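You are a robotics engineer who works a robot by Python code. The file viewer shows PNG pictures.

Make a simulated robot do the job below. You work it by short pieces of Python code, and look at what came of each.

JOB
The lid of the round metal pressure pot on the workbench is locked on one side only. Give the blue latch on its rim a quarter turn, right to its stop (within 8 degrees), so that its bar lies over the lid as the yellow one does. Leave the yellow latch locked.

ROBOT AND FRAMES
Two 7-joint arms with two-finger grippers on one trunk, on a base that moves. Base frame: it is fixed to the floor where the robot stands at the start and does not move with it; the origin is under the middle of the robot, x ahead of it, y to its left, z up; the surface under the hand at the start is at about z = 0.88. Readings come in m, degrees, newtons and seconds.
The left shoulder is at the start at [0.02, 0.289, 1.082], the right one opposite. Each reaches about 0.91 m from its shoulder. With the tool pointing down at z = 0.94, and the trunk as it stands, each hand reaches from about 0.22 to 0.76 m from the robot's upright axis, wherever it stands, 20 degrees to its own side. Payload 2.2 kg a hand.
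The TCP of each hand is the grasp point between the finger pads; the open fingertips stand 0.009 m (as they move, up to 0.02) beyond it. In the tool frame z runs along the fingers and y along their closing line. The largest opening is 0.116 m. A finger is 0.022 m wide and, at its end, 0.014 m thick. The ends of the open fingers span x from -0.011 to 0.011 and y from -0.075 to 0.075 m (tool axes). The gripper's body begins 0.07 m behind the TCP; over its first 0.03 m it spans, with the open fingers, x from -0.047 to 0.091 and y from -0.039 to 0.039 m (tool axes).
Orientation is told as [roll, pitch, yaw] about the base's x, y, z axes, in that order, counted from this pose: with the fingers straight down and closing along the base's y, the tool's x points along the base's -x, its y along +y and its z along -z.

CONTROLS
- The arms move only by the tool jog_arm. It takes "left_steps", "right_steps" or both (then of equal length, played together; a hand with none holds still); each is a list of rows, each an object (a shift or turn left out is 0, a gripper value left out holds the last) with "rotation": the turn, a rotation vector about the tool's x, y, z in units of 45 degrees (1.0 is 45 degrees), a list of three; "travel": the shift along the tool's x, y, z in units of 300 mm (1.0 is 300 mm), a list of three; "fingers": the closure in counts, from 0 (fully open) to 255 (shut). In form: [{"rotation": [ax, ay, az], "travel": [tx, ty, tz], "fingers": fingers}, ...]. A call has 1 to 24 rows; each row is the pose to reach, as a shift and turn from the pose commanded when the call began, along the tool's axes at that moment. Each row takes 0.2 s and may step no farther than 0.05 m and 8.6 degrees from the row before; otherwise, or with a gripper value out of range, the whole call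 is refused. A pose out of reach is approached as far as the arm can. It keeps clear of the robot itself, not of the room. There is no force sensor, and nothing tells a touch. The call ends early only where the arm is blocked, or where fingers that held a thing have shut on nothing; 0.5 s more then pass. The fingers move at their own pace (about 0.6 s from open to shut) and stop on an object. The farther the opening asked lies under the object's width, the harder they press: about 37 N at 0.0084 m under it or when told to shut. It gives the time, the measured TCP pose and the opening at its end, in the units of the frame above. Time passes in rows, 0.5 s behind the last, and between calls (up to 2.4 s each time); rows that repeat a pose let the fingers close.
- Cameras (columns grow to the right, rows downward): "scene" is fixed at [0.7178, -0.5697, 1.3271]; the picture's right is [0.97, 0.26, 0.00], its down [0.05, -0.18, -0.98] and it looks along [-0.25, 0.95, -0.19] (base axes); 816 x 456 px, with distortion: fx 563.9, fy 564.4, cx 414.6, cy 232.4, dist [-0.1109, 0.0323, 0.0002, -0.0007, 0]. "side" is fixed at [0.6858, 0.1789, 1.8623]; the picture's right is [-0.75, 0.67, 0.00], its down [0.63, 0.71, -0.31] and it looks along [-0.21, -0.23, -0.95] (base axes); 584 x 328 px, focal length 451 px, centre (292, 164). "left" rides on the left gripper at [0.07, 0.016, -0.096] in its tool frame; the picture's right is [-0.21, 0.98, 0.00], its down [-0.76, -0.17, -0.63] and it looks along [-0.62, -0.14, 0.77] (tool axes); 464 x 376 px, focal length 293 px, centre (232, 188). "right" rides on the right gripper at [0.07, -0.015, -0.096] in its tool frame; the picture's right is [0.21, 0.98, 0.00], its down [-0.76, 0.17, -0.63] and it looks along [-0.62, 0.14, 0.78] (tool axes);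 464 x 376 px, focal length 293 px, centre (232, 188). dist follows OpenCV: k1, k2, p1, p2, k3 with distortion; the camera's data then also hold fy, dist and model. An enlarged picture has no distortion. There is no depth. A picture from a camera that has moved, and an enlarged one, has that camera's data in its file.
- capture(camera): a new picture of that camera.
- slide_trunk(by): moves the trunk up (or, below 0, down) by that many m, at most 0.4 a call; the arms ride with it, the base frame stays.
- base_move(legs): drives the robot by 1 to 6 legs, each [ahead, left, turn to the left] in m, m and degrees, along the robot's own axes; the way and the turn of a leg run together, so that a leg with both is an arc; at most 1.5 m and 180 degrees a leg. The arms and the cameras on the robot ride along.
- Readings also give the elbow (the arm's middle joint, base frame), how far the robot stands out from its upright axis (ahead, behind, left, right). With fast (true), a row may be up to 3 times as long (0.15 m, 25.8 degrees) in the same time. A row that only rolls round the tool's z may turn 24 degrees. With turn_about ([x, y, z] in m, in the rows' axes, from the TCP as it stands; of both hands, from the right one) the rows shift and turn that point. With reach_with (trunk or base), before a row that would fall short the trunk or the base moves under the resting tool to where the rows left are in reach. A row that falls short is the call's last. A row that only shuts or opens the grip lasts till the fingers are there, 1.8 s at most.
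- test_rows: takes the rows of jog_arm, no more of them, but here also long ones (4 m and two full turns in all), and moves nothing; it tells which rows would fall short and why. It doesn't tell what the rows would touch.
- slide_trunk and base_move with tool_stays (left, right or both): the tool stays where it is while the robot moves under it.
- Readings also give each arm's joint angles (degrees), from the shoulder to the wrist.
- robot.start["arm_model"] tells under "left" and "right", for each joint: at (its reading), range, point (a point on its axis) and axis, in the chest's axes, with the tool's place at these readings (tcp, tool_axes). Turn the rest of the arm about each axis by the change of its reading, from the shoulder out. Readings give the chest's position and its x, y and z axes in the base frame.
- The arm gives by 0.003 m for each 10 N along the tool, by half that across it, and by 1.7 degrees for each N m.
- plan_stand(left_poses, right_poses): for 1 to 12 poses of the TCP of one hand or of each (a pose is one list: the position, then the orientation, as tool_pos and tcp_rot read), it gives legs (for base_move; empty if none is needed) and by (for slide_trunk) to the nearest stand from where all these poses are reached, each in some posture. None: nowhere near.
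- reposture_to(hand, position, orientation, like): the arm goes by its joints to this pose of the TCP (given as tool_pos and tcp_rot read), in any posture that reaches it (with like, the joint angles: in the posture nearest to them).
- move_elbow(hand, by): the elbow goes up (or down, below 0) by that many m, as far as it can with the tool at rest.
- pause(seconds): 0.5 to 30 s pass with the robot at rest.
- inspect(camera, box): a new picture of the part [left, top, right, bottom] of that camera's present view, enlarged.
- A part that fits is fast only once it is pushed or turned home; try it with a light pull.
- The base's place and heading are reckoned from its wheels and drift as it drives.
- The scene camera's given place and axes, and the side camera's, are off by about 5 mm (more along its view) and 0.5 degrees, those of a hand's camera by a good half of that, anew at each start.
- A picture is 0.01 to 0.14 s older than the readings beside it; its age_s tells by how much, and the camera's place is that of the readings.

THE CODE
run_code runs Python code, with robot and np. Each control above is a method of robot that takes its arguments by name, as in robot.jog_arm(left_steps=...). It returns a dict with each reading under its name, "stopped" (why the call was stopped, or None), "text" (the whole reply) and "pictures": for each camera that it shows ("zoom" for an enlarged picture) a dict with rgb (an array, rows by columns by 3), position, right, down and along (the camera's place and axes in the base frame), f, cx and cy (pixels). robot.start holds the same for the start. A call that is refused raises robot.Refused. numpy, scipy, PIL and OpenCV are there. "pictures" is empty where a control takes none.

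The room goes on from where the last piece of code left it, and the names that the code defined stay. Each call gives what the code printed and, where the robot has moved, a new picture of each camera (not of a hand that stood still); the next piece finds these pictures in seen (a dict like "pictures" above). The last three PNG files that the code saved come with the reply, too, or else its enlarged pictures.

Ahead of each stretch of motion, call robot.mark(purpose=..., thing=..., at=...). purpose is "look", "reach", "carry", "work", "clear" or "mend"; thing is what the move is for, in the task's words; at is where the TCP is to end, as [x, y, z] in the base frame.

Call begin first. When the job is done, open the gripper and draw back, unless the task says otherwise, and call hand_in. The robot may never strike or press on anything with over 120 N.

Request:
begin()

```text
The code runs in /workdir/runs/start0.
time: 0.0
left_tool_pos: [0.5652, 0.2567, 1.3011]
left_tcp_rot: [0.1, 0.1, 0.1]
left_finger_gap: 0.1143
left_joint angles: [143.5, -1.9, 3.5, 31.1, -0.6, -112.2, 3.7]
left_elbow: [0.2642, 0.2734, 1.3557]
right_tool_pos: [0.4619, -0.1042, 1.2837]
right_tcp_rot: [0.0, 0.0, 0.0]
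right_finger_gap: 0.1143
right_joint angles: [160.7, -2.9, 29.7, 63.3, -7.2, -98.3, 28.0]
right_elbow: [0.1656, -0.2571, 1.4144]
trunk travel left (down, up): [-0.226, 0.264]
robot x, y, heading: [-0.0019, -0.0031, -0.1]
stands out: [0.613, 0.274, 0.348, 0.351]
chest position: [0.0063, 0.0001, 1.0822]
chest axes: [[1.0, 0.0, -0.004], [0.0, 1.0, -0.0007], [0.004, 0.0007, 1.0]]
at 0 s; pictures: scene, right, left, side
```

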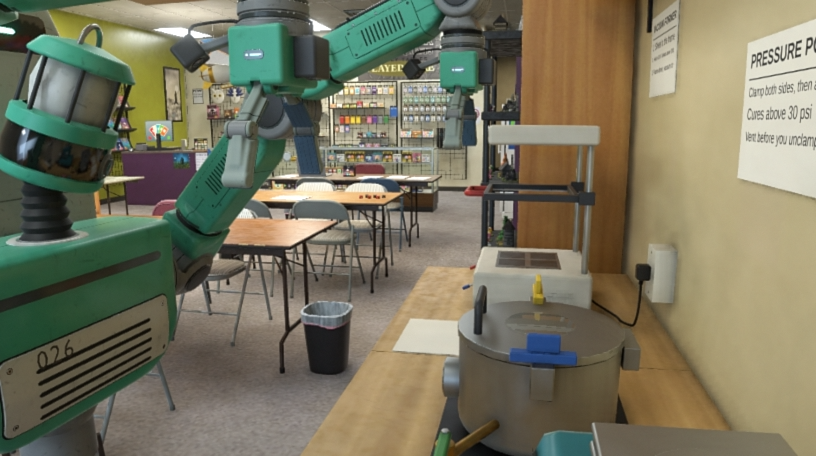

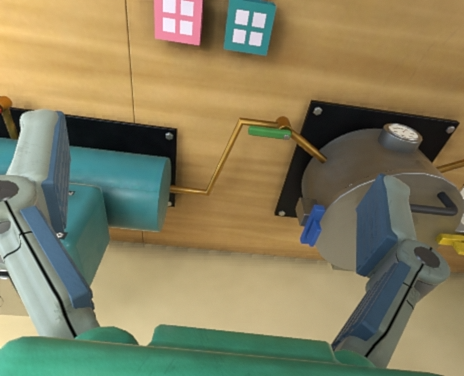

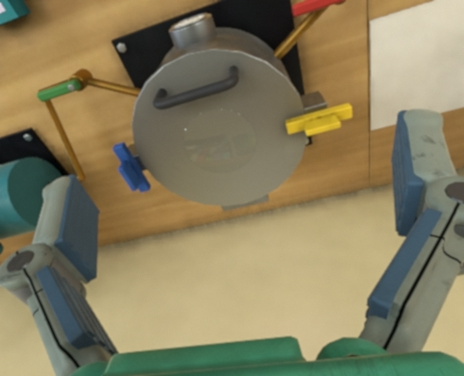

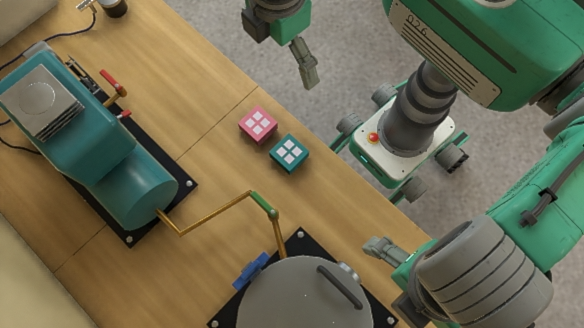

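```python
from PIL import Image
import cv2
print(robot.start.keys())
P=robot.start['pictures']
for k,v in P.items():
    print(k,{a:b for a,b in v.items() if a!='rgb'})
print(robot.start['arm_model'])
z1=robot.inspect(camera='scene',box=[480,260,640,410])
z2=robot.inspect(camera='left',box=[90,120,180,210])
z3=robot.inspect(camera='side',box=[215,235,295,305])
```

```text
dict_keys(['stopped', 'text', 'time', 'left_tool_pos', 'left_tcp_rot', 'left_finger_gap', 'left_joint angles', 'left_elbow', 'right_tool_pos', 'right_tcp_rot', 'right_finger_gap', 'right_joint angles', 'right_elbow', 'trunk travel left (down, up)', 'robot x, y, heading', 'stands out', 'chest position', 'chest axes', 'pictures', 'arm_model'])
scene {'position': array([ 0.7178, -0.5697,  1.3271]), 'right': array([0.9661, 0.2581, 0.    ]), 'down': array([ 0.0484, -0.181 , -0.9823]), 'along': array([-0.2535,  0.949 , -0.1874]), 'f': 563.9, 'cx': 414.6, 'cy': 232.4, 'fy': 564.4, 'dist': array([-0.1109,  0.0323,  0.0002, -0.0007,  0.    ]), 'model': 'radial', 'age_s': 0.036}
right {'position': array([ 0.3928, -0.1194,  1.3806]), 'right': array([-2.140e-01,  9.768e-01, -7.000e-04]), 'down': array([0.7575, 0.1665, 0.6313]), 'along': array([ 0.6168,  0.1346, -0.7755]), 'f': 293.1, 'cx': 232.0, 'cy': 188.0, 'age_s': 0.047}
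left {'position': array([0.4951, 0.2724, 1.3966]), 'right': array([ 2.130e-01,  9.771e-01, -6.000e-04]), 'down': array([ 0.7574, -0.1647,  0.6318]), 'along': array([ 0.6172, -0.135 , -0.7751]), 'f': 293.1, 'cx': 232.0, 'cy': 188.0, 'age_s': 0.046}
side {'position': array([0.6858, 0.1789, 1.8623]), 'right': array([-0.7451,  0.667 ,  0.    ]), 'down': array([ 0.6339,  0.7081, -0.311 ]), 'along': array([-0.2075, -0.2317, -0.9504]), 'f': 450.6, 'cx': 292.0, 'cy': 164.0, 'age_s': 0.024}
{'left': {'at': [143.45, -1.9, 3.47, 31.09, -0.59, -112.17, 3.69], 'range': [[-66.0, 170.0], [-23.0, 147.0], [-147.0, 147.0], [2.0, 144.0], [-164.0, 164.0], [-115.0, 115.0], [-172.0, 172.0]], 'point': [[0.0157, 0.2149, 0.0012], [0.0157, 0.2879, 0.0013], [0.0804, 0.2842, 0.0892], [0.2563, 0.2737, 0.2759], [0.3434, 0.2684, 0.346], [0.554, 0.2547, 0.4336], [0.5544, 0.2547, 0.3786]], 'axis': [[0.0, -1.0, -0.0007], [-0.8057, -0.0004, 0.5923], [-0.5919, 0.0336, -0.8053], [0.0683, 0.9976, -0.0085], [-0.9216, 0.0598, -0.3835], [-0.0644, -0.9979, -0.0009], [-0.0067, -0.0005, 1.0]], 'slides': [False, False, False, False, False, False, False], 'tcp': [0.5554, 0.2548, 0.226], 'tool_axes': [[-1.0, 0.0, -0.0067], [0.0, 1.0, 0.0005], [0.0067, 0.0005, -1.0]]}, 'right': {'at': [160.7, -2.92, 29.69, 63.26, -7.18, -98.26, 28.0], 'range': [[-66.0, 170.0], [-23.0, 147.0], [-147.0, 147.0], [2.0, 144.0], [-164.0, 164.0], [-115.0, 115.0], [-172.0, 172.0]], 'point': [[0.0157, -0.2163, 0.001], [0.0157, -0.2893, 0.0009], [0.0514, -0.2838, 0.104], [0.1599, -0.2555, 0.3349], [0.2514, -0.2111, 0.3817], [0.4508, -0.105, 0.416], [0.4512, -0.105, 0.361]], 'axis': [[0.0, -1.0, -0.0007], [0.9451, 0.0002, -0.3268], [0.3264, 0.0502, 0.9439], [-0.4826, 0.8675, 0.1207], [0.8727, 0.4646, 0.1501], [0.4695, -0.8829, 0.0029], [0.0072,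 0.0005, -1.0]], 'slides': [False, False, False, False, False, False, False], 'tcp': [0.4523, -0.1049, 0.2084], 'tool_axes': [[-1.0, 0.0, -0.0072], [0.0, 1.0, 0.0005], [0.0072, 0.0005, -1.0]]}}
at 0 s; pictures: 002_zoom.png, 003_zoom.png, 004_zoom.png
```

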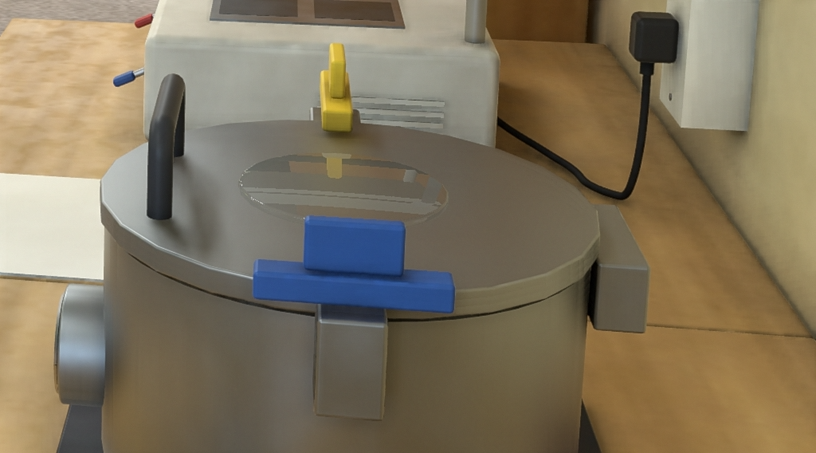

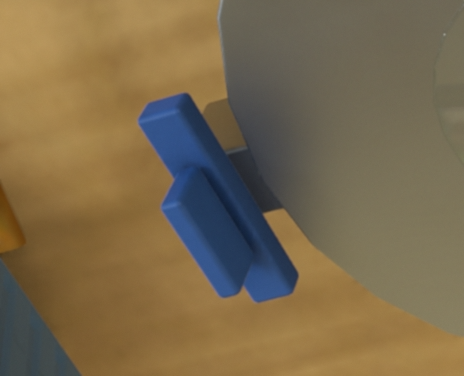

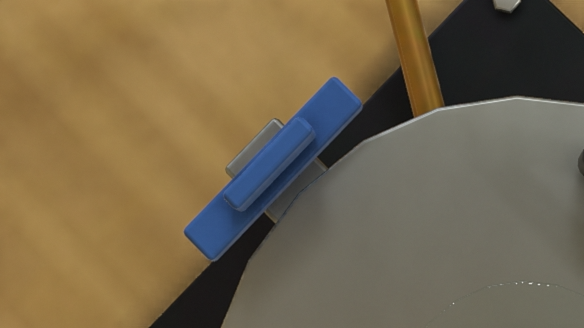

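```python
z4=robot.inspect(camera='left',box=[270,75,365,160])
z5=robot.inspect(camera='scene',box=[630,0,816,210])
z6=robot.inspect(camera='right',box=[275,190,355,260])
for z in (z1,z2,z3,z4,z6):
    v=z['pictures']['zoom']; print({a:b for a,b in v.items() if a!='rgb'}, v['rgb'].shape)
```

```text
{'position': array([ 0.7178, -0.5697,  1.3271]), 'right': array([0.9661, 0.2581, 0.    ]), 'down': array([ 0.0484, -0.181 , -0.9823]), 'along': array([-0.2535,  0.949 , -0.1874]), 'f': 1646.7, 'cx': -26.7, 'cy': -80.7, 'age_s': 0.036} (453, 816, 3)
{'position': array([0.4951, 0.2724, 1.3966]), 'right': array([ 2.130e-01,  9.771e-01, -6.000e-04]), 'down': array([ 0.7574, -0.1647,  0.6318]), 'along': array([ 0.6172, -0.135 , -0.7751]), 'f': 1224.7, 'cx': 637.2, 'cy': 284.1, 'age_s': 0.046} (376, 464, 3)
{'position': array([0.6858, 0.1789, 1.8623]), 'right': array([-0.7451,  0.667 ,  0.    ]), 'down': array([ 0.6339,  0.7081, -0.311 ]), 'along': array([-0.2075, -0.2317, -0.9504]), 'f': 2111.3, 'cx': 465.4, 'cy': -332.7, 'age_s': 0.024} (328, 584, 3)
{'position': array([0.4951, 0.2724, 1.3966]), 'right': array([ 2.130e-01,  9.771e-01, -6.000e-04]), 'down': array([ 0.7574, -0.1647,  0.6318]), 'along': array([ 0.6172, -0.135 , -0.7751]), 'f': 1296.7, 'cx': -146.2, 'cy': 499.9, 'age_s': 0.046} (376, 464, 3)
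{'position': array([ 0.3928, -0.1194,  1.3806]), 'right': array([-2.140e-01,  9.768e-01, -7.000e-04]), 'down': array([0.7575, 0.1665, 0.6313]), 'along': array([ 0.6168,  0.1346, -0.7755]), 'f': 1574.6, 'cx': -213.8, 'cy': -10.7, 'age_s': 0.047} (376, 464, 3)
at 0 s; pictures: 005_zoom.png, 006_zoom.png, 007_zoom.png
```

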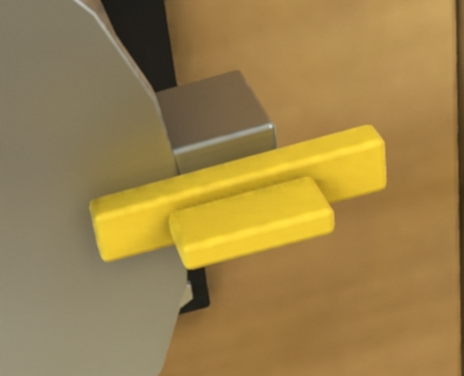

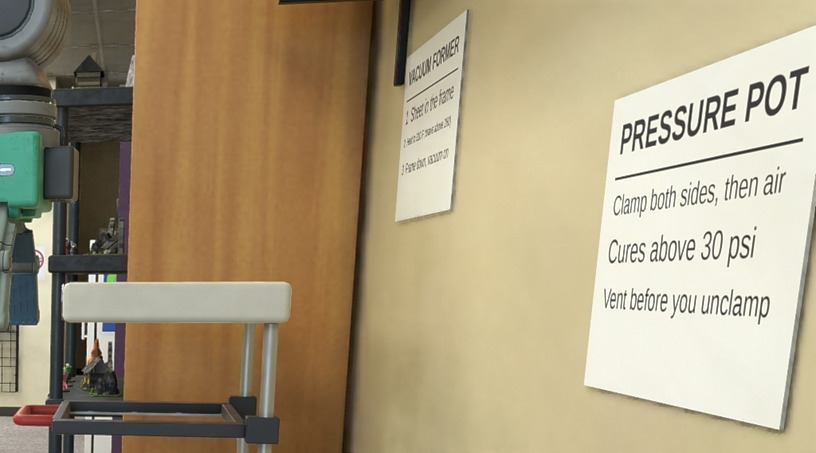

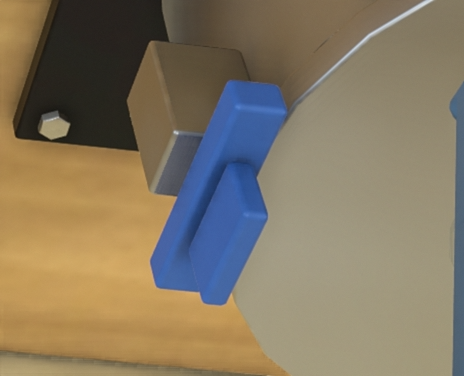

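```python
def Z(z): return z['pictures']['zoom']
def ray(c,u,v):
    d=c['along']+c['right']*(u-c['cx'])/c['f']+c['down']*(v-c['cy'])/c.get('fy',c['f'])
    return np.array(c['position']),d/np.linalg.norm(d)
def tri(obs):
    A=np.zeros((3,3));b=np.zeros(3);R=[]
    for c,u,v in obs:
        p,d=ray(c,u,v);M=np.eye(3)-np.outer(d,d);A+=M;b+=M@p;R.append((p,M))
    x=np.linalg.solve(A,b)
    return x,[np.round(M@(p-x)*1000,1) for p,M in R]
def atz(c,u,v,z):
    p,d=ray(c,u,v);return p+d*(z-p[2])/d[2]
def proj(c,X):
    d=np.array(X)-c['position'];w=d@c['along']
    return np.stack([c['cx']+c['f']*(d@c['right'])/w,c['cy']+c.get('fy',c['f'])*(d@c['down'])/w],-1)
np.set_printoptions(precision=4,suppress=True)
x,r=tri([(Z(z1),355,219.5),(Z(z2),201,249),(Z(z3),267,161),(Z(z6),235,259)]);print(x,r)
zt=x[2]
for c,pts in [(z2,[(170,206),(233,294)]),(z3,[(305,122),(229,201)]),(z6,[(256,215),(213,303)])]:
    a,b=[atz(Z(c),*p,zt) for p in pts];print(a,b,np.linalg.norm(a-b),np.degrees(np.arctan2(b[1]-a[1],b[0]-a[0])))
y,r=tri([(Z(z1),337,47),(Z(z4),259,237)]);print(y,r)
a,b=[atz(Z(z4),*p,zt-0.018) for p in [(103,262),(386,187)]];print(a,b,np.linalg.norm(a-b),np.degrees(np.arctan2(b[1]-a[1],b[0]-a[0])))
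a,b=[atz(Z(z3),*p,zt-0.018) for p in [(333,76),(184,232)]];print(a,b,np.linalg.norm(a-b),np.degrees(np.arctan2(b[1]-a[1],b[0]-a[0])))
z7=robot.inspect(camera='scene',box=[500,325,590,380])
print({a:b for a,b in Z(z7).items() if a!='rgb'})
```

```text
[0.7    0.0808 1.0818] [array([4. , 0.4, 0.9]), array([ 1.5,  1.7, -0.1]), array([-6. , -0.1, -0. ]), array([ 0.5, -2. , -0.8])]
[0.6834 0.0804 1.0818] [0.7213 0.0847 1.0818] 0.03809411106021893 6.630948885573711
[0.6748 0.0793 1.0818] [0.7132 0.0823 1.0818] 0.03857880356588244 4.4782006631779065
[0.6813 0.0768 1.0818] [0.7191 0.0795 1.0818] 0.03791758443364791 4.038879731541769
[0.6822 0.3439 1.0829] [array([2.1, 0.4, 1.4]), array([-2.1, -0.4, -1.4])]
[0.689  0.3034 1.0638] [0.6823 0.3821 1.0638] 0.0789776588265849 94.8692815949722
[0.6557 0.0711 1.0638] [0.7332 0.0775 1.0638] 0.0777492191336307 4.760087989116009
{'position': array([ 0.7178, -0.5697,  1.3271]), 'right': array([0.9661, 0.2581, 0.    ]), 'down': array([ 0.0484, -0.181 , -0.9823]), 'along': array([-0.2535,  0.949 , -0.1874]), 'f': 4460.5, 'cx': -639.0, 'cy': -735.9, 'age_s': 0.036}
at 0 s; pictures: 008_zoom.png
```

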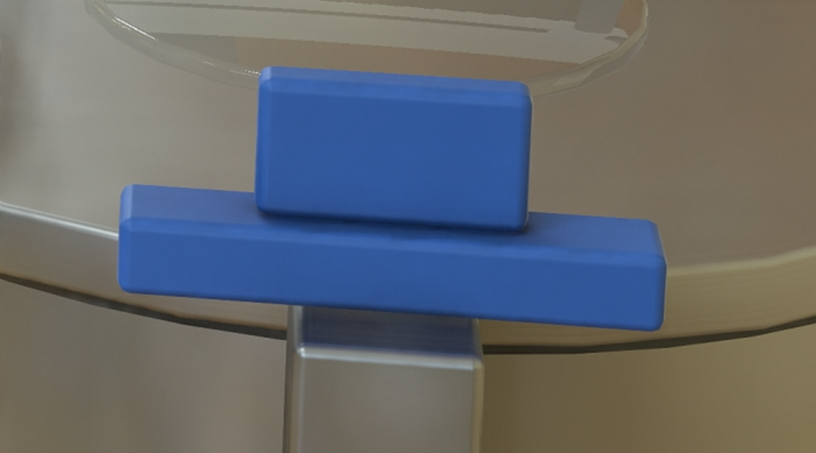

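```python
S=P['side']
for p in [(165,0),(300,122),(430,238),(0,222),(95,328)]: print(p,atz(S,*p,0.88))
for p in [(338,148),(395,205),(345,125),(412,195)]: print(p,atz(S,*p,0.15))
G=[0.701,0.081,1.075]
poses=[G+[0,0,4.5],G+[0,0,-85.5],G+[0,0,94.5],[0.701,0.081,1.16,0,0,4.5],[0.701,0.081,1.18,0,0,-85.5]]
print(robot.plan_stand(left_poses=poses)['text'])
print(robot.plan_stand(right_poses=poses)['text'])
from scipy.spatial.transform import Rotation as Rot
R0=np.diag([-1.,1,-1])
def Rof(rpy): return Rot.from_euler('xyz',rpy,degrees=True).as_matrix()@R0
def row(p0,Ra,p,Rb,f=None):
    r={'travel':(Ra.T@(np.array(p)-p0)/0.3).tolist(),'rotation':(Rot.from_matrix(Ra.T@Rb).as_rotvec(degrees=True)/45).tolist()}
    if f is not None: r['fingers']=int(f)
    return r
st=robot.start
p0=np.array(st['left_tool_pos']);Ra=Rof(st['left_tcp_rot'])
print(robot.test_rows(left_steps=[row(p0,Ra,[0.701,0.081,1.16],Rof([0,0,4.5])),row(p0,Ra,G,Rof([0,0,4.5]))])['text'])
```

```text
(165, 0) [ 0.418  -0.6159  0.88  ]
(300, 122) [ 0.3875 -0.1258  0.88  ]
(430, 238) [0.3606 0.2661 0.88  ]
(0, 222) [ 1.0398 -0.3892  0.88  ]
(95, 328) [ 1.0081 -0.0664  0.88  ]
(338, 148) [ 0.1279 -0.1652  0.15  ]
(395, 205) [0.1257 0.153  0.15  ]
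(345, 125) [ 0.0368 -0.2189  0.15  ]
(412, 195) [0.0474 0.1695 0.15  ]
legs: [[0.075, -0.075, 0.0], [0.0, 0.0, -30.0]]
by: 0.0
legs: [[0.0, 0.0, 60.0]]
by: 0.1
left hand would fall short: row 1, 2 (row 1: joint 6 at its end (1 is at the shoulder); short by 0.187 m and 3.0 degrees; no clear posture reaches the last pose from here; it does with the base 0.1 m ahead and 0.0 to the left; it does with the tool turned by [2.0, -30.0, 0.0] degrees about the base axes; with reach_with the robot looks for a place from which the rows are in reach)
at 0 s; pictures: scene, side
```

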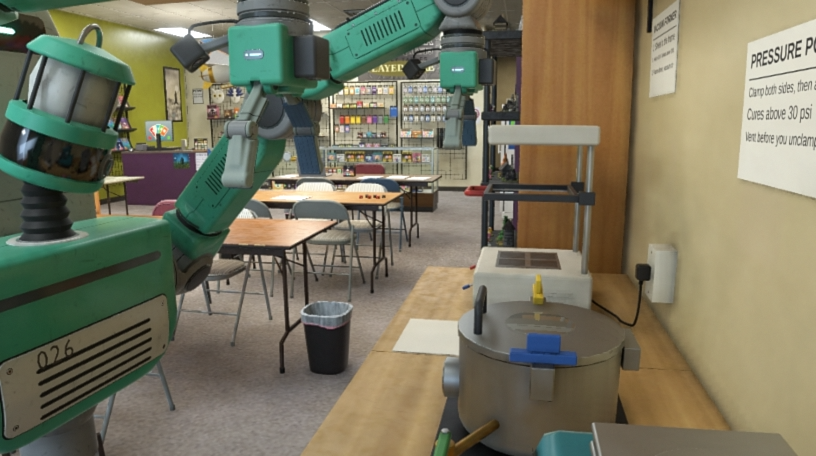

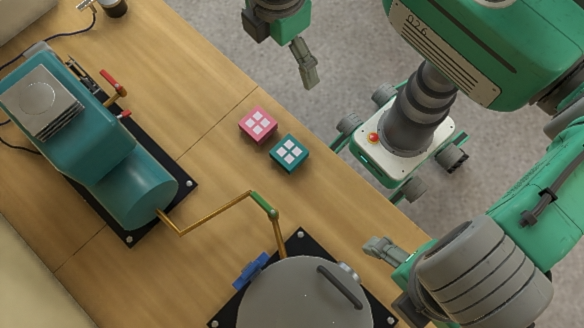

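```python
robot.mark(purpose='reach',thing='blue latch',at=[0.701,0.081,1.075])
r=robot.base_move(legs=[[0.07,-0.17,0]])
print(r['text'])
```

```text
time: 2.1
left_tool_pos: [0.6356, 0.0798, 1.3027]
left_tcp_rot: [0.1, 0.1, 0.1]
left_finger_gap: 0.1143
left_joint angles: [143.3, -1.9, 3.5, 30.8, -0.6, -112.4, 3.7]
left_elbow: [0.3318, 0.0983, 1.3529]
right_tool_pos: [0.5337, -0.2793, 1.2845]
right_tcp_rot: [0.0, 0.1, 0.0]
right_finger_gap: 0.1143
right_joint angles: [160.7, -2.9, 29.7, 63.2, -7.2, -98.3, 28.0]
right_elbow: [0.2367, -0.4319, 1.414]
trunk travel left (down, up): [-0.226, 0.264]
robot x, y, heading: [0.0692, -0.1757, -0.0]
stands out: [0.613, 0.303, 0.348, 0.352]
chest position: [0.0743, -0.1763, 1.0819]
chest axes: [[1.0, 0.0003, -0.0038], [-0.0003, 1.0, 0.0003], [0.0038, -0.0003, 1.0]]
at 2 s; pictures: scene, right, left, side
```

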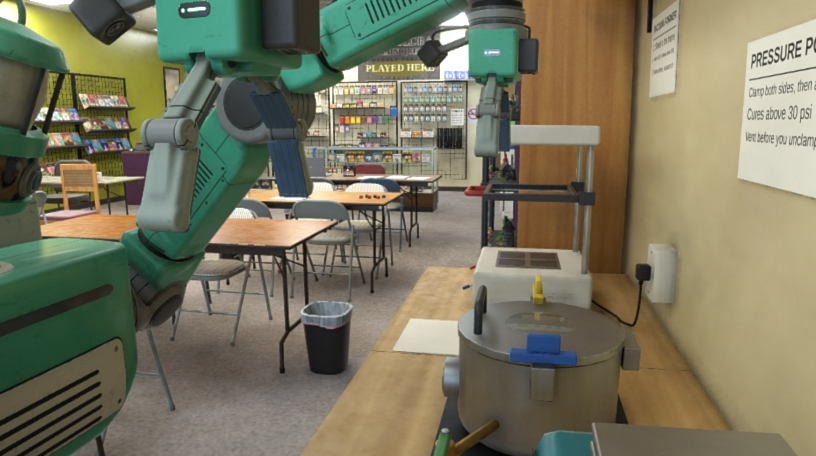

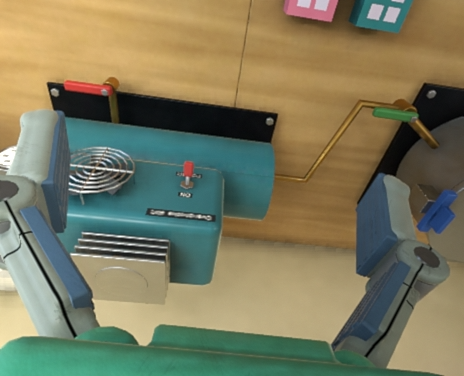

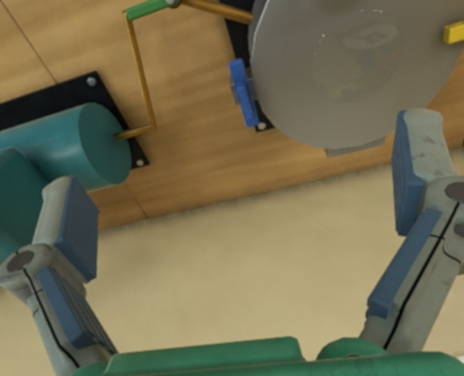

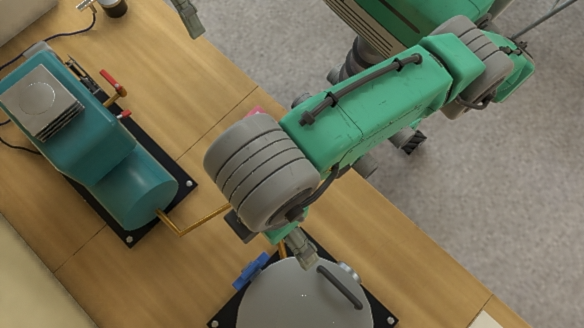

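```python
cur=r
z8=robot.inspect(camera='left',box=[200,50,290,135])
print({a:b for a,b in Z(z8).items() if a!='rgb'})
print(proj(Z(z8),[0.701,0.081,1.082]))
p0=np.array(cur['left_tool_pos']);Ra=Rof(cur['left_tcp_rot'])
for yaw in (-88,97):
    print(robot.test_rows(left_steps=[row(p0,Ra,[0.701,0.081,1.13],Rof([0,0,4.5])),row(p0,Ra,G,Rof([0,0,4.5])),row(p0,Ra,G,Rof([0,0,yaw])),row(p0,Ra,[0.701,0.081,1.13],Rof([0,0,yaw])),row(p0,Ra,[0.66,0.081,1.22],Rof([0,0,yaw]))])['text'])
z9=robot.inspect(camera='scene',box=[440,70,560,170])
```

```text
{'position': array([0.5655, 0.0949, 1.3972]), 'right': array([0.2142, 0.9768, 0.0004]), 'down': array([ 0.7589, -0.1666,  0.6296]), 'along': array([ 0.615 , -0.1345, -0.777 ]), 'f': 1296.7, 'cx': 174.5, 'cy': 610.4, 'age_s': 0.029}
[234.6798 243.8997]
every row is in reach
every row is in reach
at 2 s; pictures: scene, side, 015_zoom.png, 018_zoom.png
```

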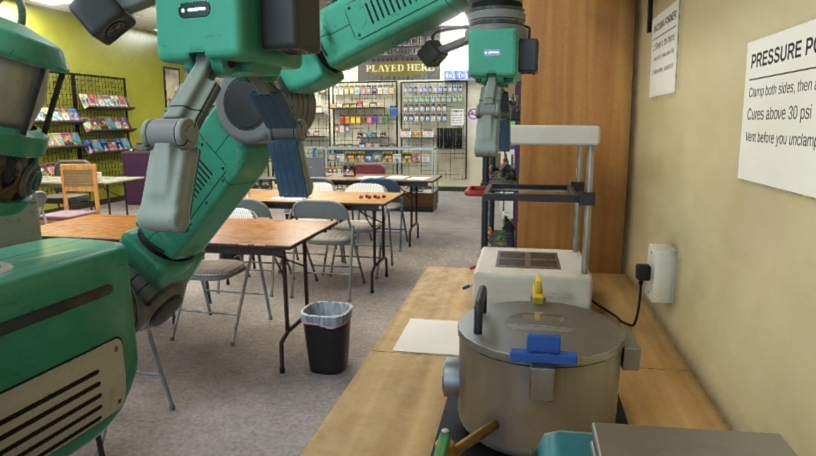

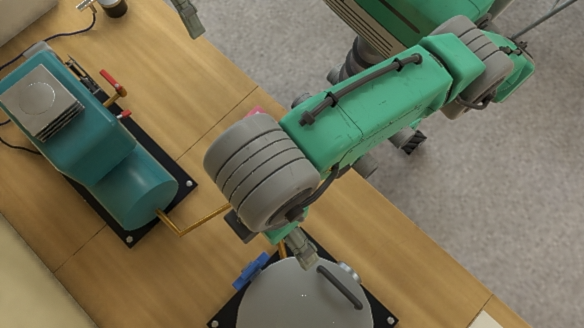

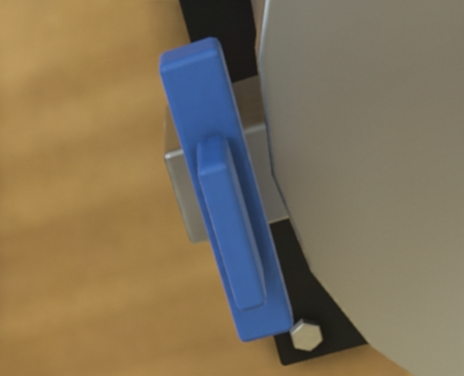

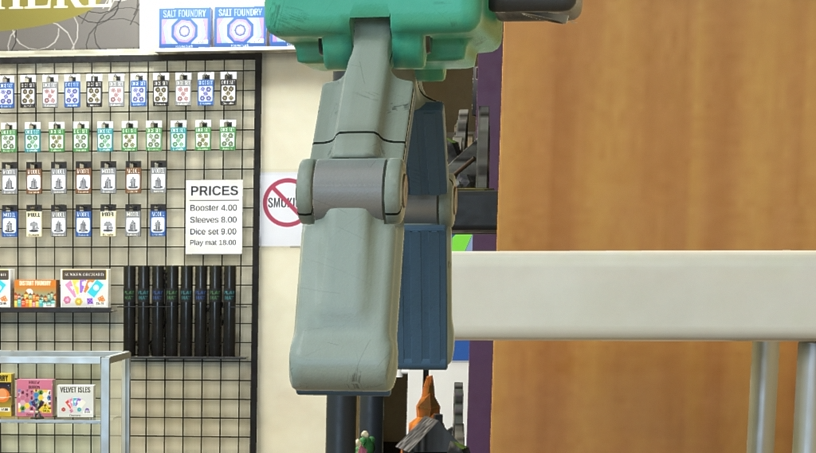

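```python
print(atz(Z(z8),233,239,1.082))
from scipy.spatial.transform import Slerp
cmd_p=np.array(cur['left_tool_pos']);cmd_R=Rof(cur['left_tcp_rot'])
def ease(n):
    t=np.arange(1,n+1)/n; return 0.5-0.5*np.cos(np.pi*t)
def go(p,rpy,n,f0=None,f1=None):
    global cmd_p,cmd_R,cur
    p=np.array(p);Rb=Rof(rpy);sl=Slerp([0,1],Rot.from_matrix([cmd_R,Rb]))
    rows=[row(cmd_p,cmd_R,cmd_p+(p-cmd_p)*s,sl(min(s,1)).as_matrix(),None if f1 is None else f0+(f1-f0)*s) for s in ease(n)]
    cur=robot.jog_arm(left_steps=rows);cmd_p=p;cmd_R=Rb
    print(cur['text'])
robot.mark(purpose='reach',thing='blue latch',at=[0.700,0.081,1.082])
go([0.700,0.081,1.122],[0,0,4.5],9,0,175)
za=robot.inspect(camera='scene',box=[480,290,610,380])
zb=robot.inspect(camera='left',box=[150,80,320,240])
for z in (za,zb): print({a:b for a,b in Z(z).items() if a!='rgb'})
```

```text
[0.6996 0.0808 1.082 ]
time: 5.3
left_tool_pos: [0.6976, 0.0804, 1.1233]
left_tcp_rot: [-0.4, 0.1, 4.6]
left_finger_gap: 0.0344
left_joint angles: [138.5, -2.0, 2.4, 53.7, 0.2, -84.7, 7.7]
left_elbow: [0.3539, 0.0967, 1.3364]
right_tool_pos: [0.5334, -0.2787, 1.2857]
right_tcp_rot: [-0.1, 0.1, 0.0]
right_finger_gap: 0.1143
right_joint angles: [160.7, -2.9, 29.7, 63.2, -7.2, -98.3, 28.0]
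right_elbow: [0.2367, -0.4319, 1.414]
left joints allow a turn about the tool's z of: [200.0, -180.0]
trunk travel left (down, up): [-0.226, 0.264]
robot x, y, heading: [0.0692, -0.1757, -0.0]
stands out: [0.675, 0.303, 0.349, 0.351]
chest position: [0.0743, -0.1755, 1.081]
chest axes: [[1.0, 0.0003, -0.0042], [-0.0004, 1.0, -0.0007], [0.0042, 0.0007, 1.0]]
{'position': array([ 0.7178, -0.5696,  1.3271]), 'right': array([0.9661, 0.2581, 0.    ]), 'down': array([ 0.0484, -0.181 , -0.9823]), 'along': array([-0.2535,  0.949 , -0.1874]), 'f': 2749.1, 'cx': -238.8, 'cy': -281.6, 'age_s': 0.017}
{'position': array([0.6242, 0.0906, 1.2179]), 'right': array([ 0.1369,  0.9905, -0.0067]), 'down': array([ 0.7686, -0.1019,  0.6315]), 'along': array([ 0.6249, -0.0915, -0.7754]), 'f': 688.9, 'cx': 224.9, 'cy': 253.8, 'age_s': 0.027}
at 5 s; pictures: scene, left, side, 021_zoom.png, 022_zoom.png
```

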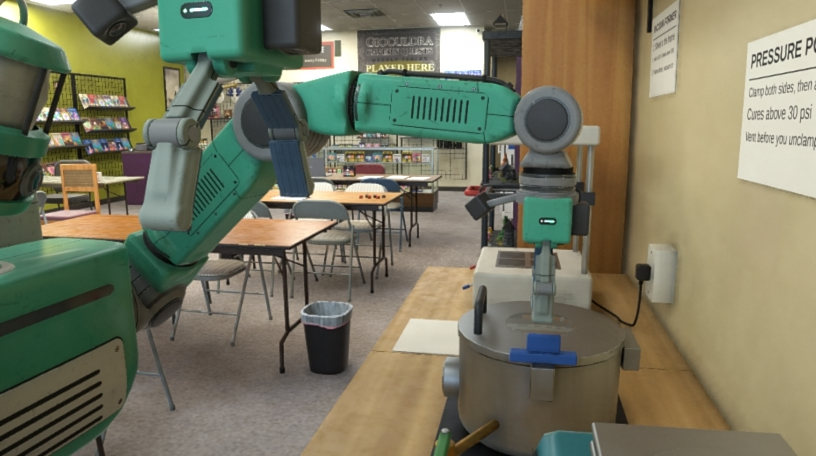

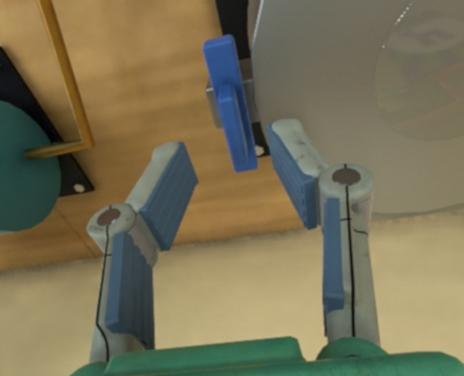

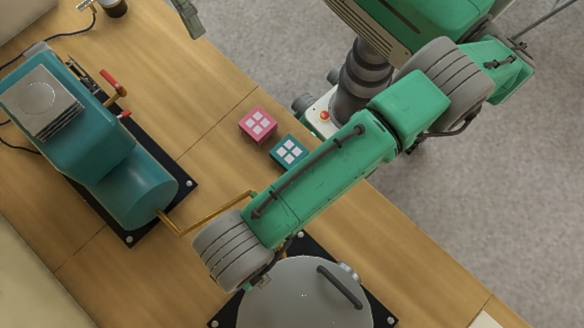

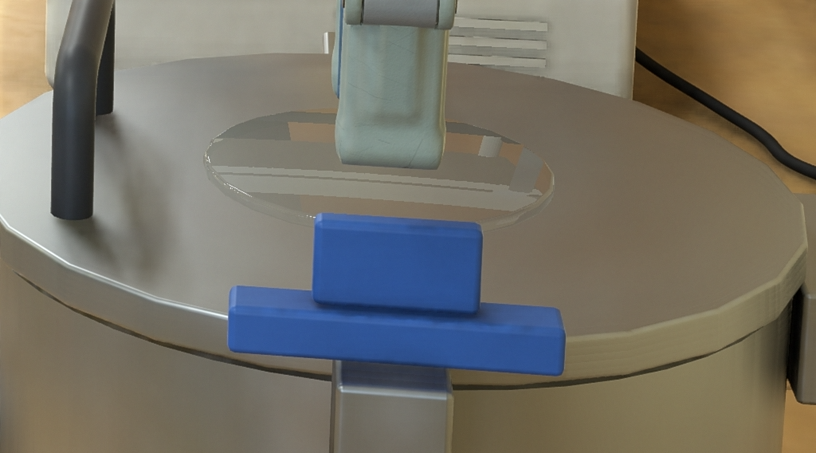

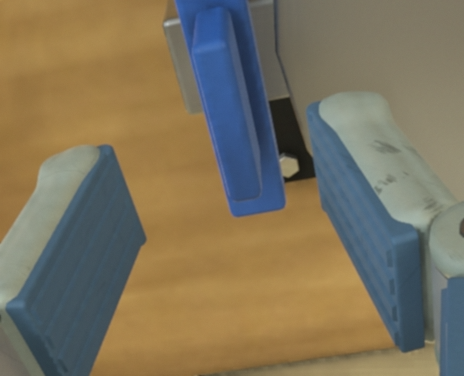

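```python
c=Z(zb)
for z in (1.078,1.080,1.082,1.084):
    pts=np.array([atz(c,*p,z) for p in [(192,50),(226,44),(262,196),(232,201)]])
    a=pts[:2].mean(0);b=pts[2:].mean(0)
    print(z,pts.mean(0),np.linalg.norm(a-b),np.linalg.norm(pts[0]-pts[1]),np.degrees(np.arctan2(b[1]-a[1],b[0]-a[0])))
def aty(c,u,v,y):
    p,d=ray(c,u,v);return p+d*(y-p[1])/d[1]
s=Z(za)
print('finger tip',aty(s,390,166,0.054),aty(s,390,166,0.062))
print('wing top',aty(s,399,221,0.081),'wing foot',aty(s,396,310,0.077),'bar bottom',aty(s,396,363,0.073))
print('wing ends',aty(s,314,262,0.0755),aty(s,481,272,0.0785))
# finger pad tip corners in hand camera
Rm=Rof(cur['left_tcp_rot']);pm=np.array(cur['left_tool_pos'])
for d in (0.016,0.018,0.020):
    print(d,[proj(c,pm+Rm@np.array([sx*0.011,sy*0.0172,d])).round(0) for sy in(-1,1) for sx in (1,-1)])
print(tri([(Z(z8),214,172),(c,209,47)]),tri([(Z(z8),252,306),(c,247,198.5)]))
```

```text
1.078 [0.7006 0.0802 1.078 ] 0.03954833042722643 0.0072982407623354345 4.961123369658964
1.08 [0.6995 0.0803 1.08  ] 0.03898295043541473 0.007193905654939651 4.96112336965897
1.082 [0.6984 0.0805 1.082 ] 0.03841757044360291 0.007089570547543857 4.961123369658991
1.084 [0.6973 0.0806 1.084 ] 0.03785219045179132 0.006985235440148068 4.961123369658983
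finger tip [0.7021 0.054  1.1058] [0.7019 0.062  1.1029]
wing top [0.7041 0.081  1.0824] wing foot [0.7045 0.077  1.0612] bar bottom [0.7051 0.073  1.0493]
wing ends [0.6846 0.0755 1.072 ] [0.7239 0.0785 1.0724]
0.016 [array([125., 158.]), array([158., 248.]), array([309., 122.]), array([324., 219.])]
0.018 [array([126., 152.]), array([158., 242.]), array([308., 117.]), array([323., 213.])]
0.02 [array([127., 147.]), array([159., 236.]), array([306., 112.]), array([322., 207.])]
(array([0.6882, 0.0778, 1.0622]), [array([0.8, 0.7, 0.2]), array([-0.8, -0.7, -0.2])]) (array([0.7216, 0.0819, 1.0762]), [array([0. , 0.1, 0. ]), array([-0. , -0.1, -0. ])])
at 5 s; pictures: none, as the robot has not moved
```

```python
cmd_p=np.array(cur['left_tool_pos']);cmd_R=Rof([-0.2,0.1,4.55])
robot.mark(purpose='reach',thing='blue latch',at=[0.7012,0.0814,1.0845])
tp=np.array([0.7012,0.0814,1.0845]);Rb=Rof([0,0,4.6])
rows=[row(cmd_p,cmd_R,cmd_p+(tp-cmd_p)*s,Rb,175) for s in ease(4)]
rows+=[row(cmd_p,cmd_R,tp,Rb,255)]
cur=robot.jog_arm(left_steps=rows);cmd_p=tp;cmd_R=Rb
print(cur['text'])
za=robot.inspect(camera='scene',box=[480,290,610,380])
zb=robot.inspect(camera='left',box=[140,70,330,240])
```

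```text
time: 7.3
left_tool_pos: [0.7011, 0.0813, 1.0841]
left_tcp_rot: [0.1, -0.1, 4.5]
left_finger_gap: 0.0077
left_joint angles: [137.0, -2.2, 2.2, 57.6, -0.1, -79.0, 7.6]
left_elbow: [0.3601, 0.1022, 1.3257]
right_tool_pos: [0.5336, -0.279, 1.2856]
right_tcp_rot: [-0.1, 0.1, 0.0]
right_finger_gap: 0.1143
right_joint angles: [160.7, -2.9, 29.7, 63.3, -7.2, -98.3, 28.0]
right_elbow: [0.2367, -0.4319, 1.414]
left joints allow a turn about the tool's z of: [200.0, -180.0]
trunk travel left (down, up): [-0.226, 0.264]
robot x, y, heading: [0.0692, -0.1757, -0.0]
stands out: [0.68, 0.303, 0.349, 0.351]
chest position: [0.0745, -0.1757, 1.081]
chest axes: [[1.0, 0.0003, -0.0044], [-0.0003, 1.0, -0.0005], [0.0044, 0.0005, 1.0]]
at 7 s; pictures: scene, left, side, 025_zoom.png, 026_zoom.png
```

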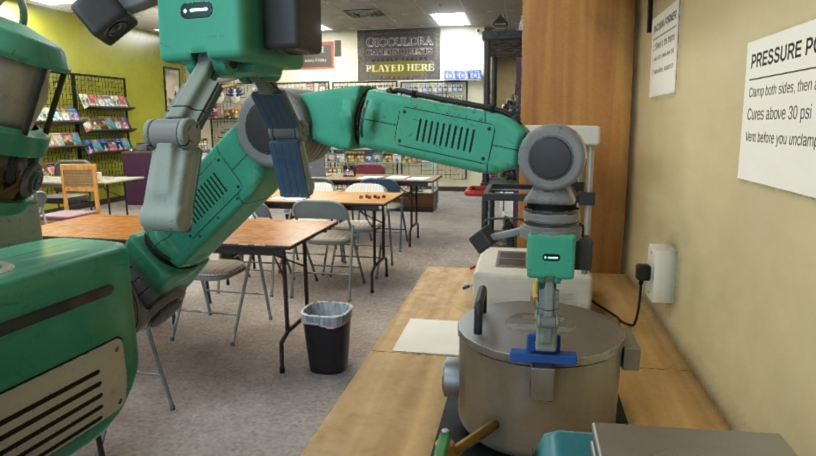

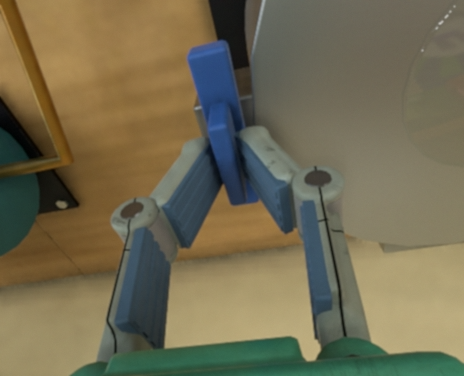

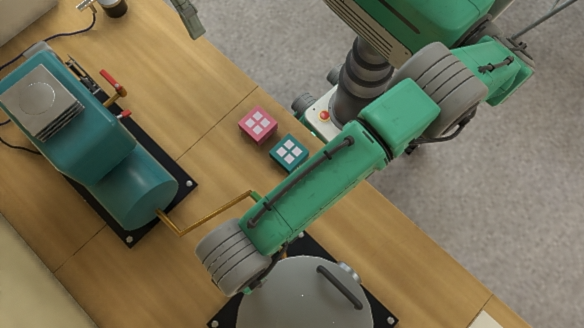

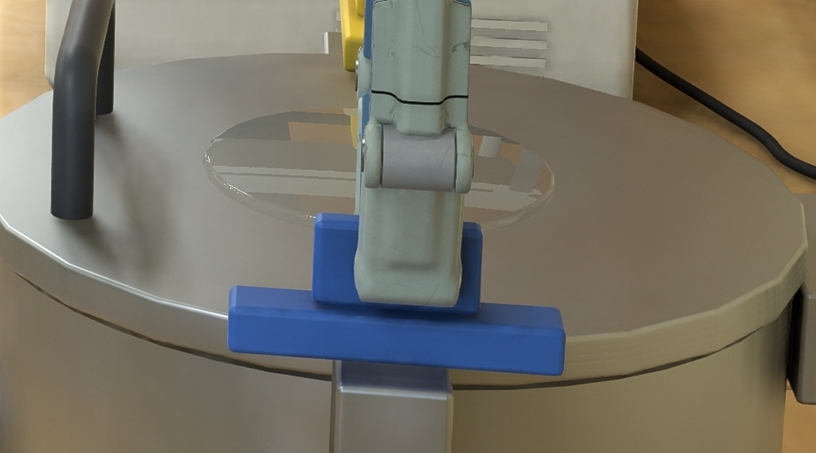

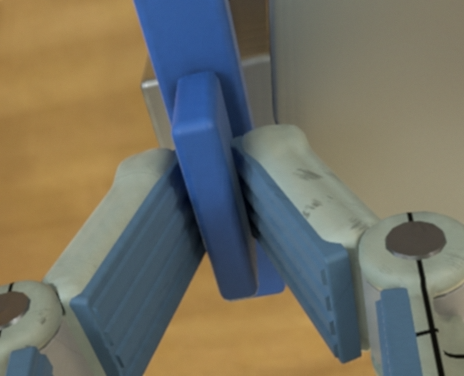

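```python
s=Z(za)
f=aty(s,408.5,270,0.069); print(f, 'tcp x in scene frame',f[0]-0.012*np.tan(np.radians(4.5)))
w=aty(s,397.5,267,0.077); print(w, w[0]-0.004*np.tan(np.radians(4.5)))
piv=[0.0015,0,0]
robot.mark(purpose='work',thing='blue latch',at=[0.700,0.080,1.0845])
cur=robot.jog_arm(left_steps=[{'rotation':[0,0,a/45]} for a in (3,8)],turn_about=piv)
print(cur['text'])
za=robot.inspect(camera='scene',box=[480,290,610,380])
zb=robot.inspect(camera='left',box=[140,70,330,240])
```

```text
[0.7071 0.069  1.0749] tcp x in scene frame 0.7061547829307052
[0.7044 0.077  1.0722] 0.7040360218162144
time: 8.1
left_tool_pos: [0.7016, 0.0814, 1.0844]
left_tcp_rot: [0.0, 0.0, -1.4]
left_finger_gap: 0.0101
left_joint angles: [136.7, -1.4, 3.5, 57.2, -1.4, -79.2, 2.3]
left_elbow: [0.3632, 0.1036, 1.3248]
right_tool_pos: [0.5334, -0.2791, 1.2857]
right_tcp_rot: [-0.1, 0.1, 0.0]
right_finger_gap: 0.1143
right_joint angles: [160.7, -2.9, 29.7, 63.2, -7.2, -98.3, 28.0]
right_elbow: [0.2367, -0.4319, 1.414]
left joints allow a turn about the tool's z of: [190.0, -190.0]
trunk travel left (down, up): [-0.226, 0.264]
robot x, y, heading: [0.0692, -0.1757, -0.0]
stands out: [0.68, 0.303, 0.348, 0.351]
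chest position: [0.0743, -0.1759, 1.081]
chest axes: [[1.0, 0.0004, -0.0042], [-0.0004, 1.0, -0.0004], [0.0042, 0.0004, 1.0]]
at 8 s; pictures: scene, left, side, 029_zoom.png, 030_zoom.png
```

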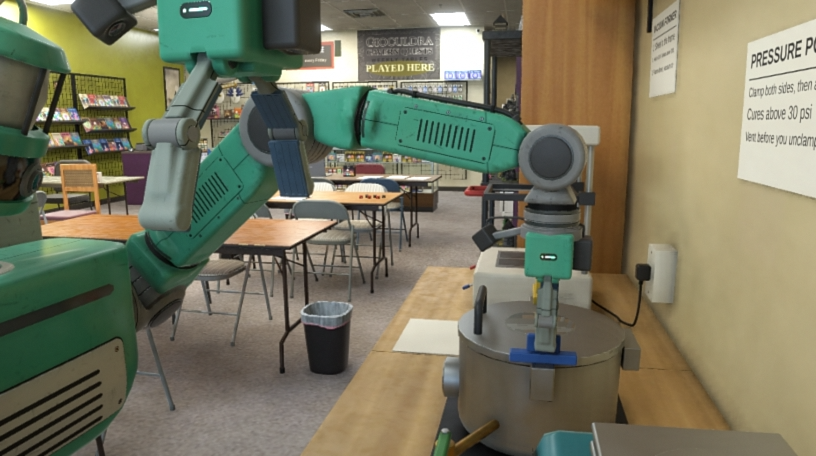

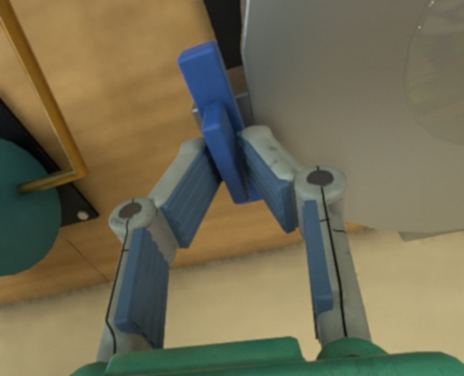

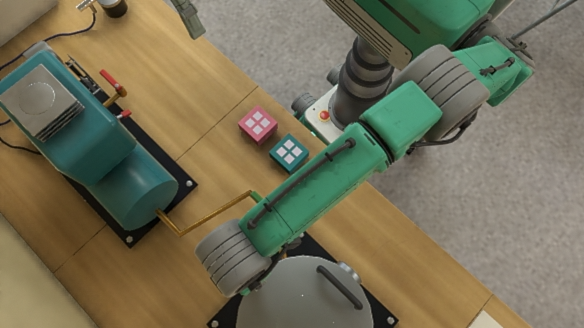

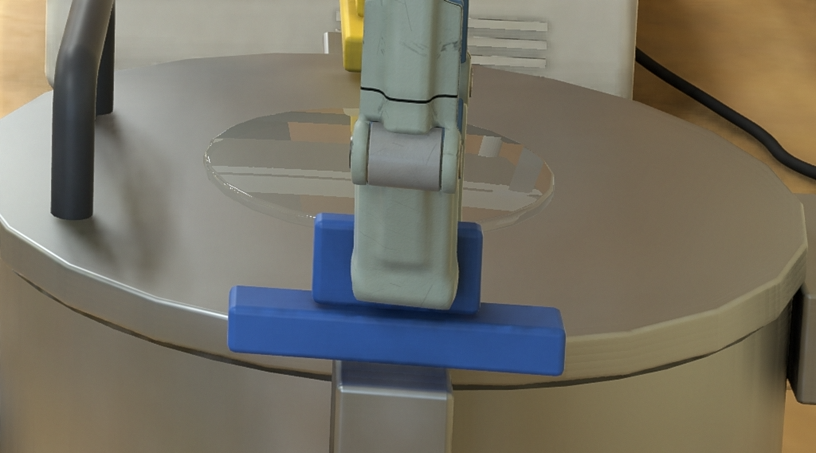

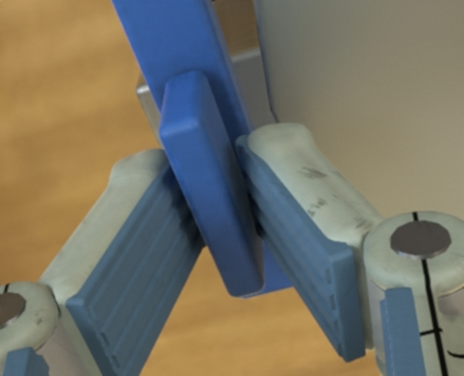

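```python
piv=[0.002,0,0]
robot.mark(purpose='work',thing='blue latch',at=[0.699,0.083,1.0845])
cur=robot.jog_arm(left_steps=[{'rotation':[0,0,-a/45]} for a in (6,13,20)],turn_about=piv)
print(cur['text'])
za=robot.inspect(camera='scene',box=[480,290,610,380])
zb=robot.inspect(camera='left',box=[140,70,330,240])
```

```text
time: 9.0
left_tool_pos: [0.7011, 0.0818, 1.0841]
left_tcp_rot: [0.0, 0.1, 16.3]
left_finger_gap: 0.0074
left_joint angles: [136.9, -3.3, -0.1, 57.5, 2.6, -79.2, 17.9]
left_elbow: [0.3591, 0.093, 1.3276]
right_tool_pos: [0.5336, -0.2788, 1.2856]
right_tcp_rot: [-0.1, 0.1, 0.0]
right_finger_gap: 0.1143
right_joint angles: [160.7, -2.9, 29.7, 63.3, -7.2, -98.3, 28.0]
right_elbow: [0.2367, -0.4319, 1.414]
left joints allow a turn about the tool's z of: [210.0, -170.0]
trunk travel left (down, up): [-0.226, 0.264]
robot x, y, heading: [0.0692, -0.1756, -0.0]
stands out: [0.682, 0.303, 0.35, 0.351]
chest position: [0.0746, -0.1756, 1.081]
chest axes: [[1.0, 0.0003, -0.0045], [-0.0003, 1.0, -0.0006], [0.0045, 0.0006, 1.0]]
at 9 s; pictures: scene, left, side, 033_zoom.png, 034_zoom.png
```

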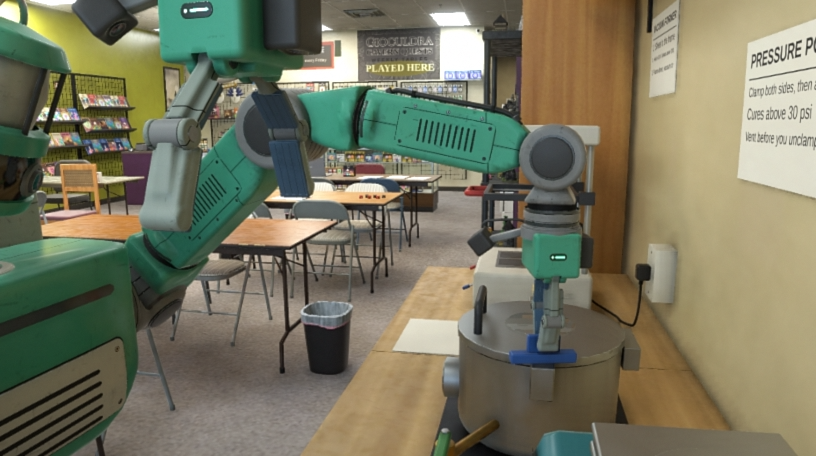

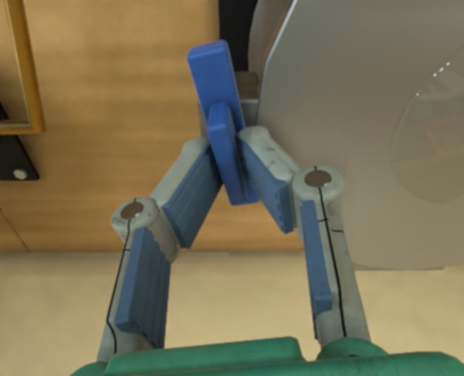

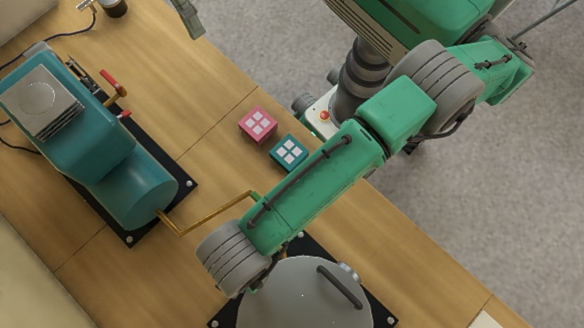

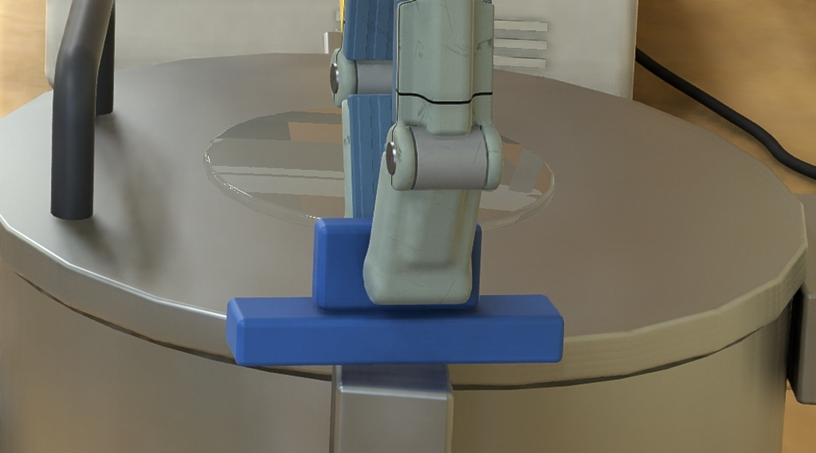

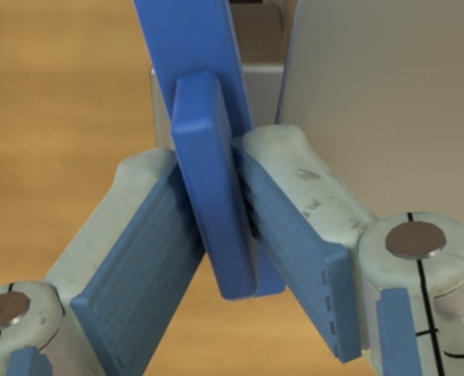

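```python
robot.mark(purpose='work',thing='blue latch',at=[0.699,0.083,1.0845])
cur=robot.jog_arm(left_steps=[{'rotation':[0,0,-a/45]} for a in (7,15.3,23.6,31.9,40.2,48.5,56.8,65,72,77.5,80.5)],turn_about=piv)
print(cur['text'])
za=robot.inspect(camera='scene',box=[480,290,610,380])
zb=robot.inspect(camera='left',box=[140,70,330,240])
```

```text
time: 11.5
left_tool_pos: [0.6991, 0.0831, 1.0833]
left_tcp_rot: [-0.2, 0.1, 95.2]
left_finger_gap: 0.0081
left_joint angles: [136.6, -11.4, -15.9, 59.0, 19.5, -79.9, 87.6]
left_elbow: [0.359, 0.0505, 1.3217]
right_tool_pos: [0.5342, -0.2784, 1.2843]
right_tcp_rot: [-0.1, 0.1, 0.0]
right_finger_gap: 0.1143
right_joint angles: [160.8, -2.9, 29.7, 63.3, -7.2, -98.3, 28.0]
right_elbow: [0.2332, -0.4306, 1.4152]
left joints allow a turn about the tool's z of: [290.0, -80.0]
trunk travel left (down, up): [-0.226, 0.264]
robot x, y, heading: [0.0693, -0.1756, -0.0]
stands out: [0.673, 0.303, 0.356, 0.351]
chest position: [0.0754, -0.1755, 1.0803]
chest axes: [[1.0, 0.0003, -0.0049], [-0.0003, 1.0, -0.0002], [0.0049, 0.0002, 1.0]]
at 12 s; pictures: scene, left, side, 037_zoom.png, 038_zoom.png
```

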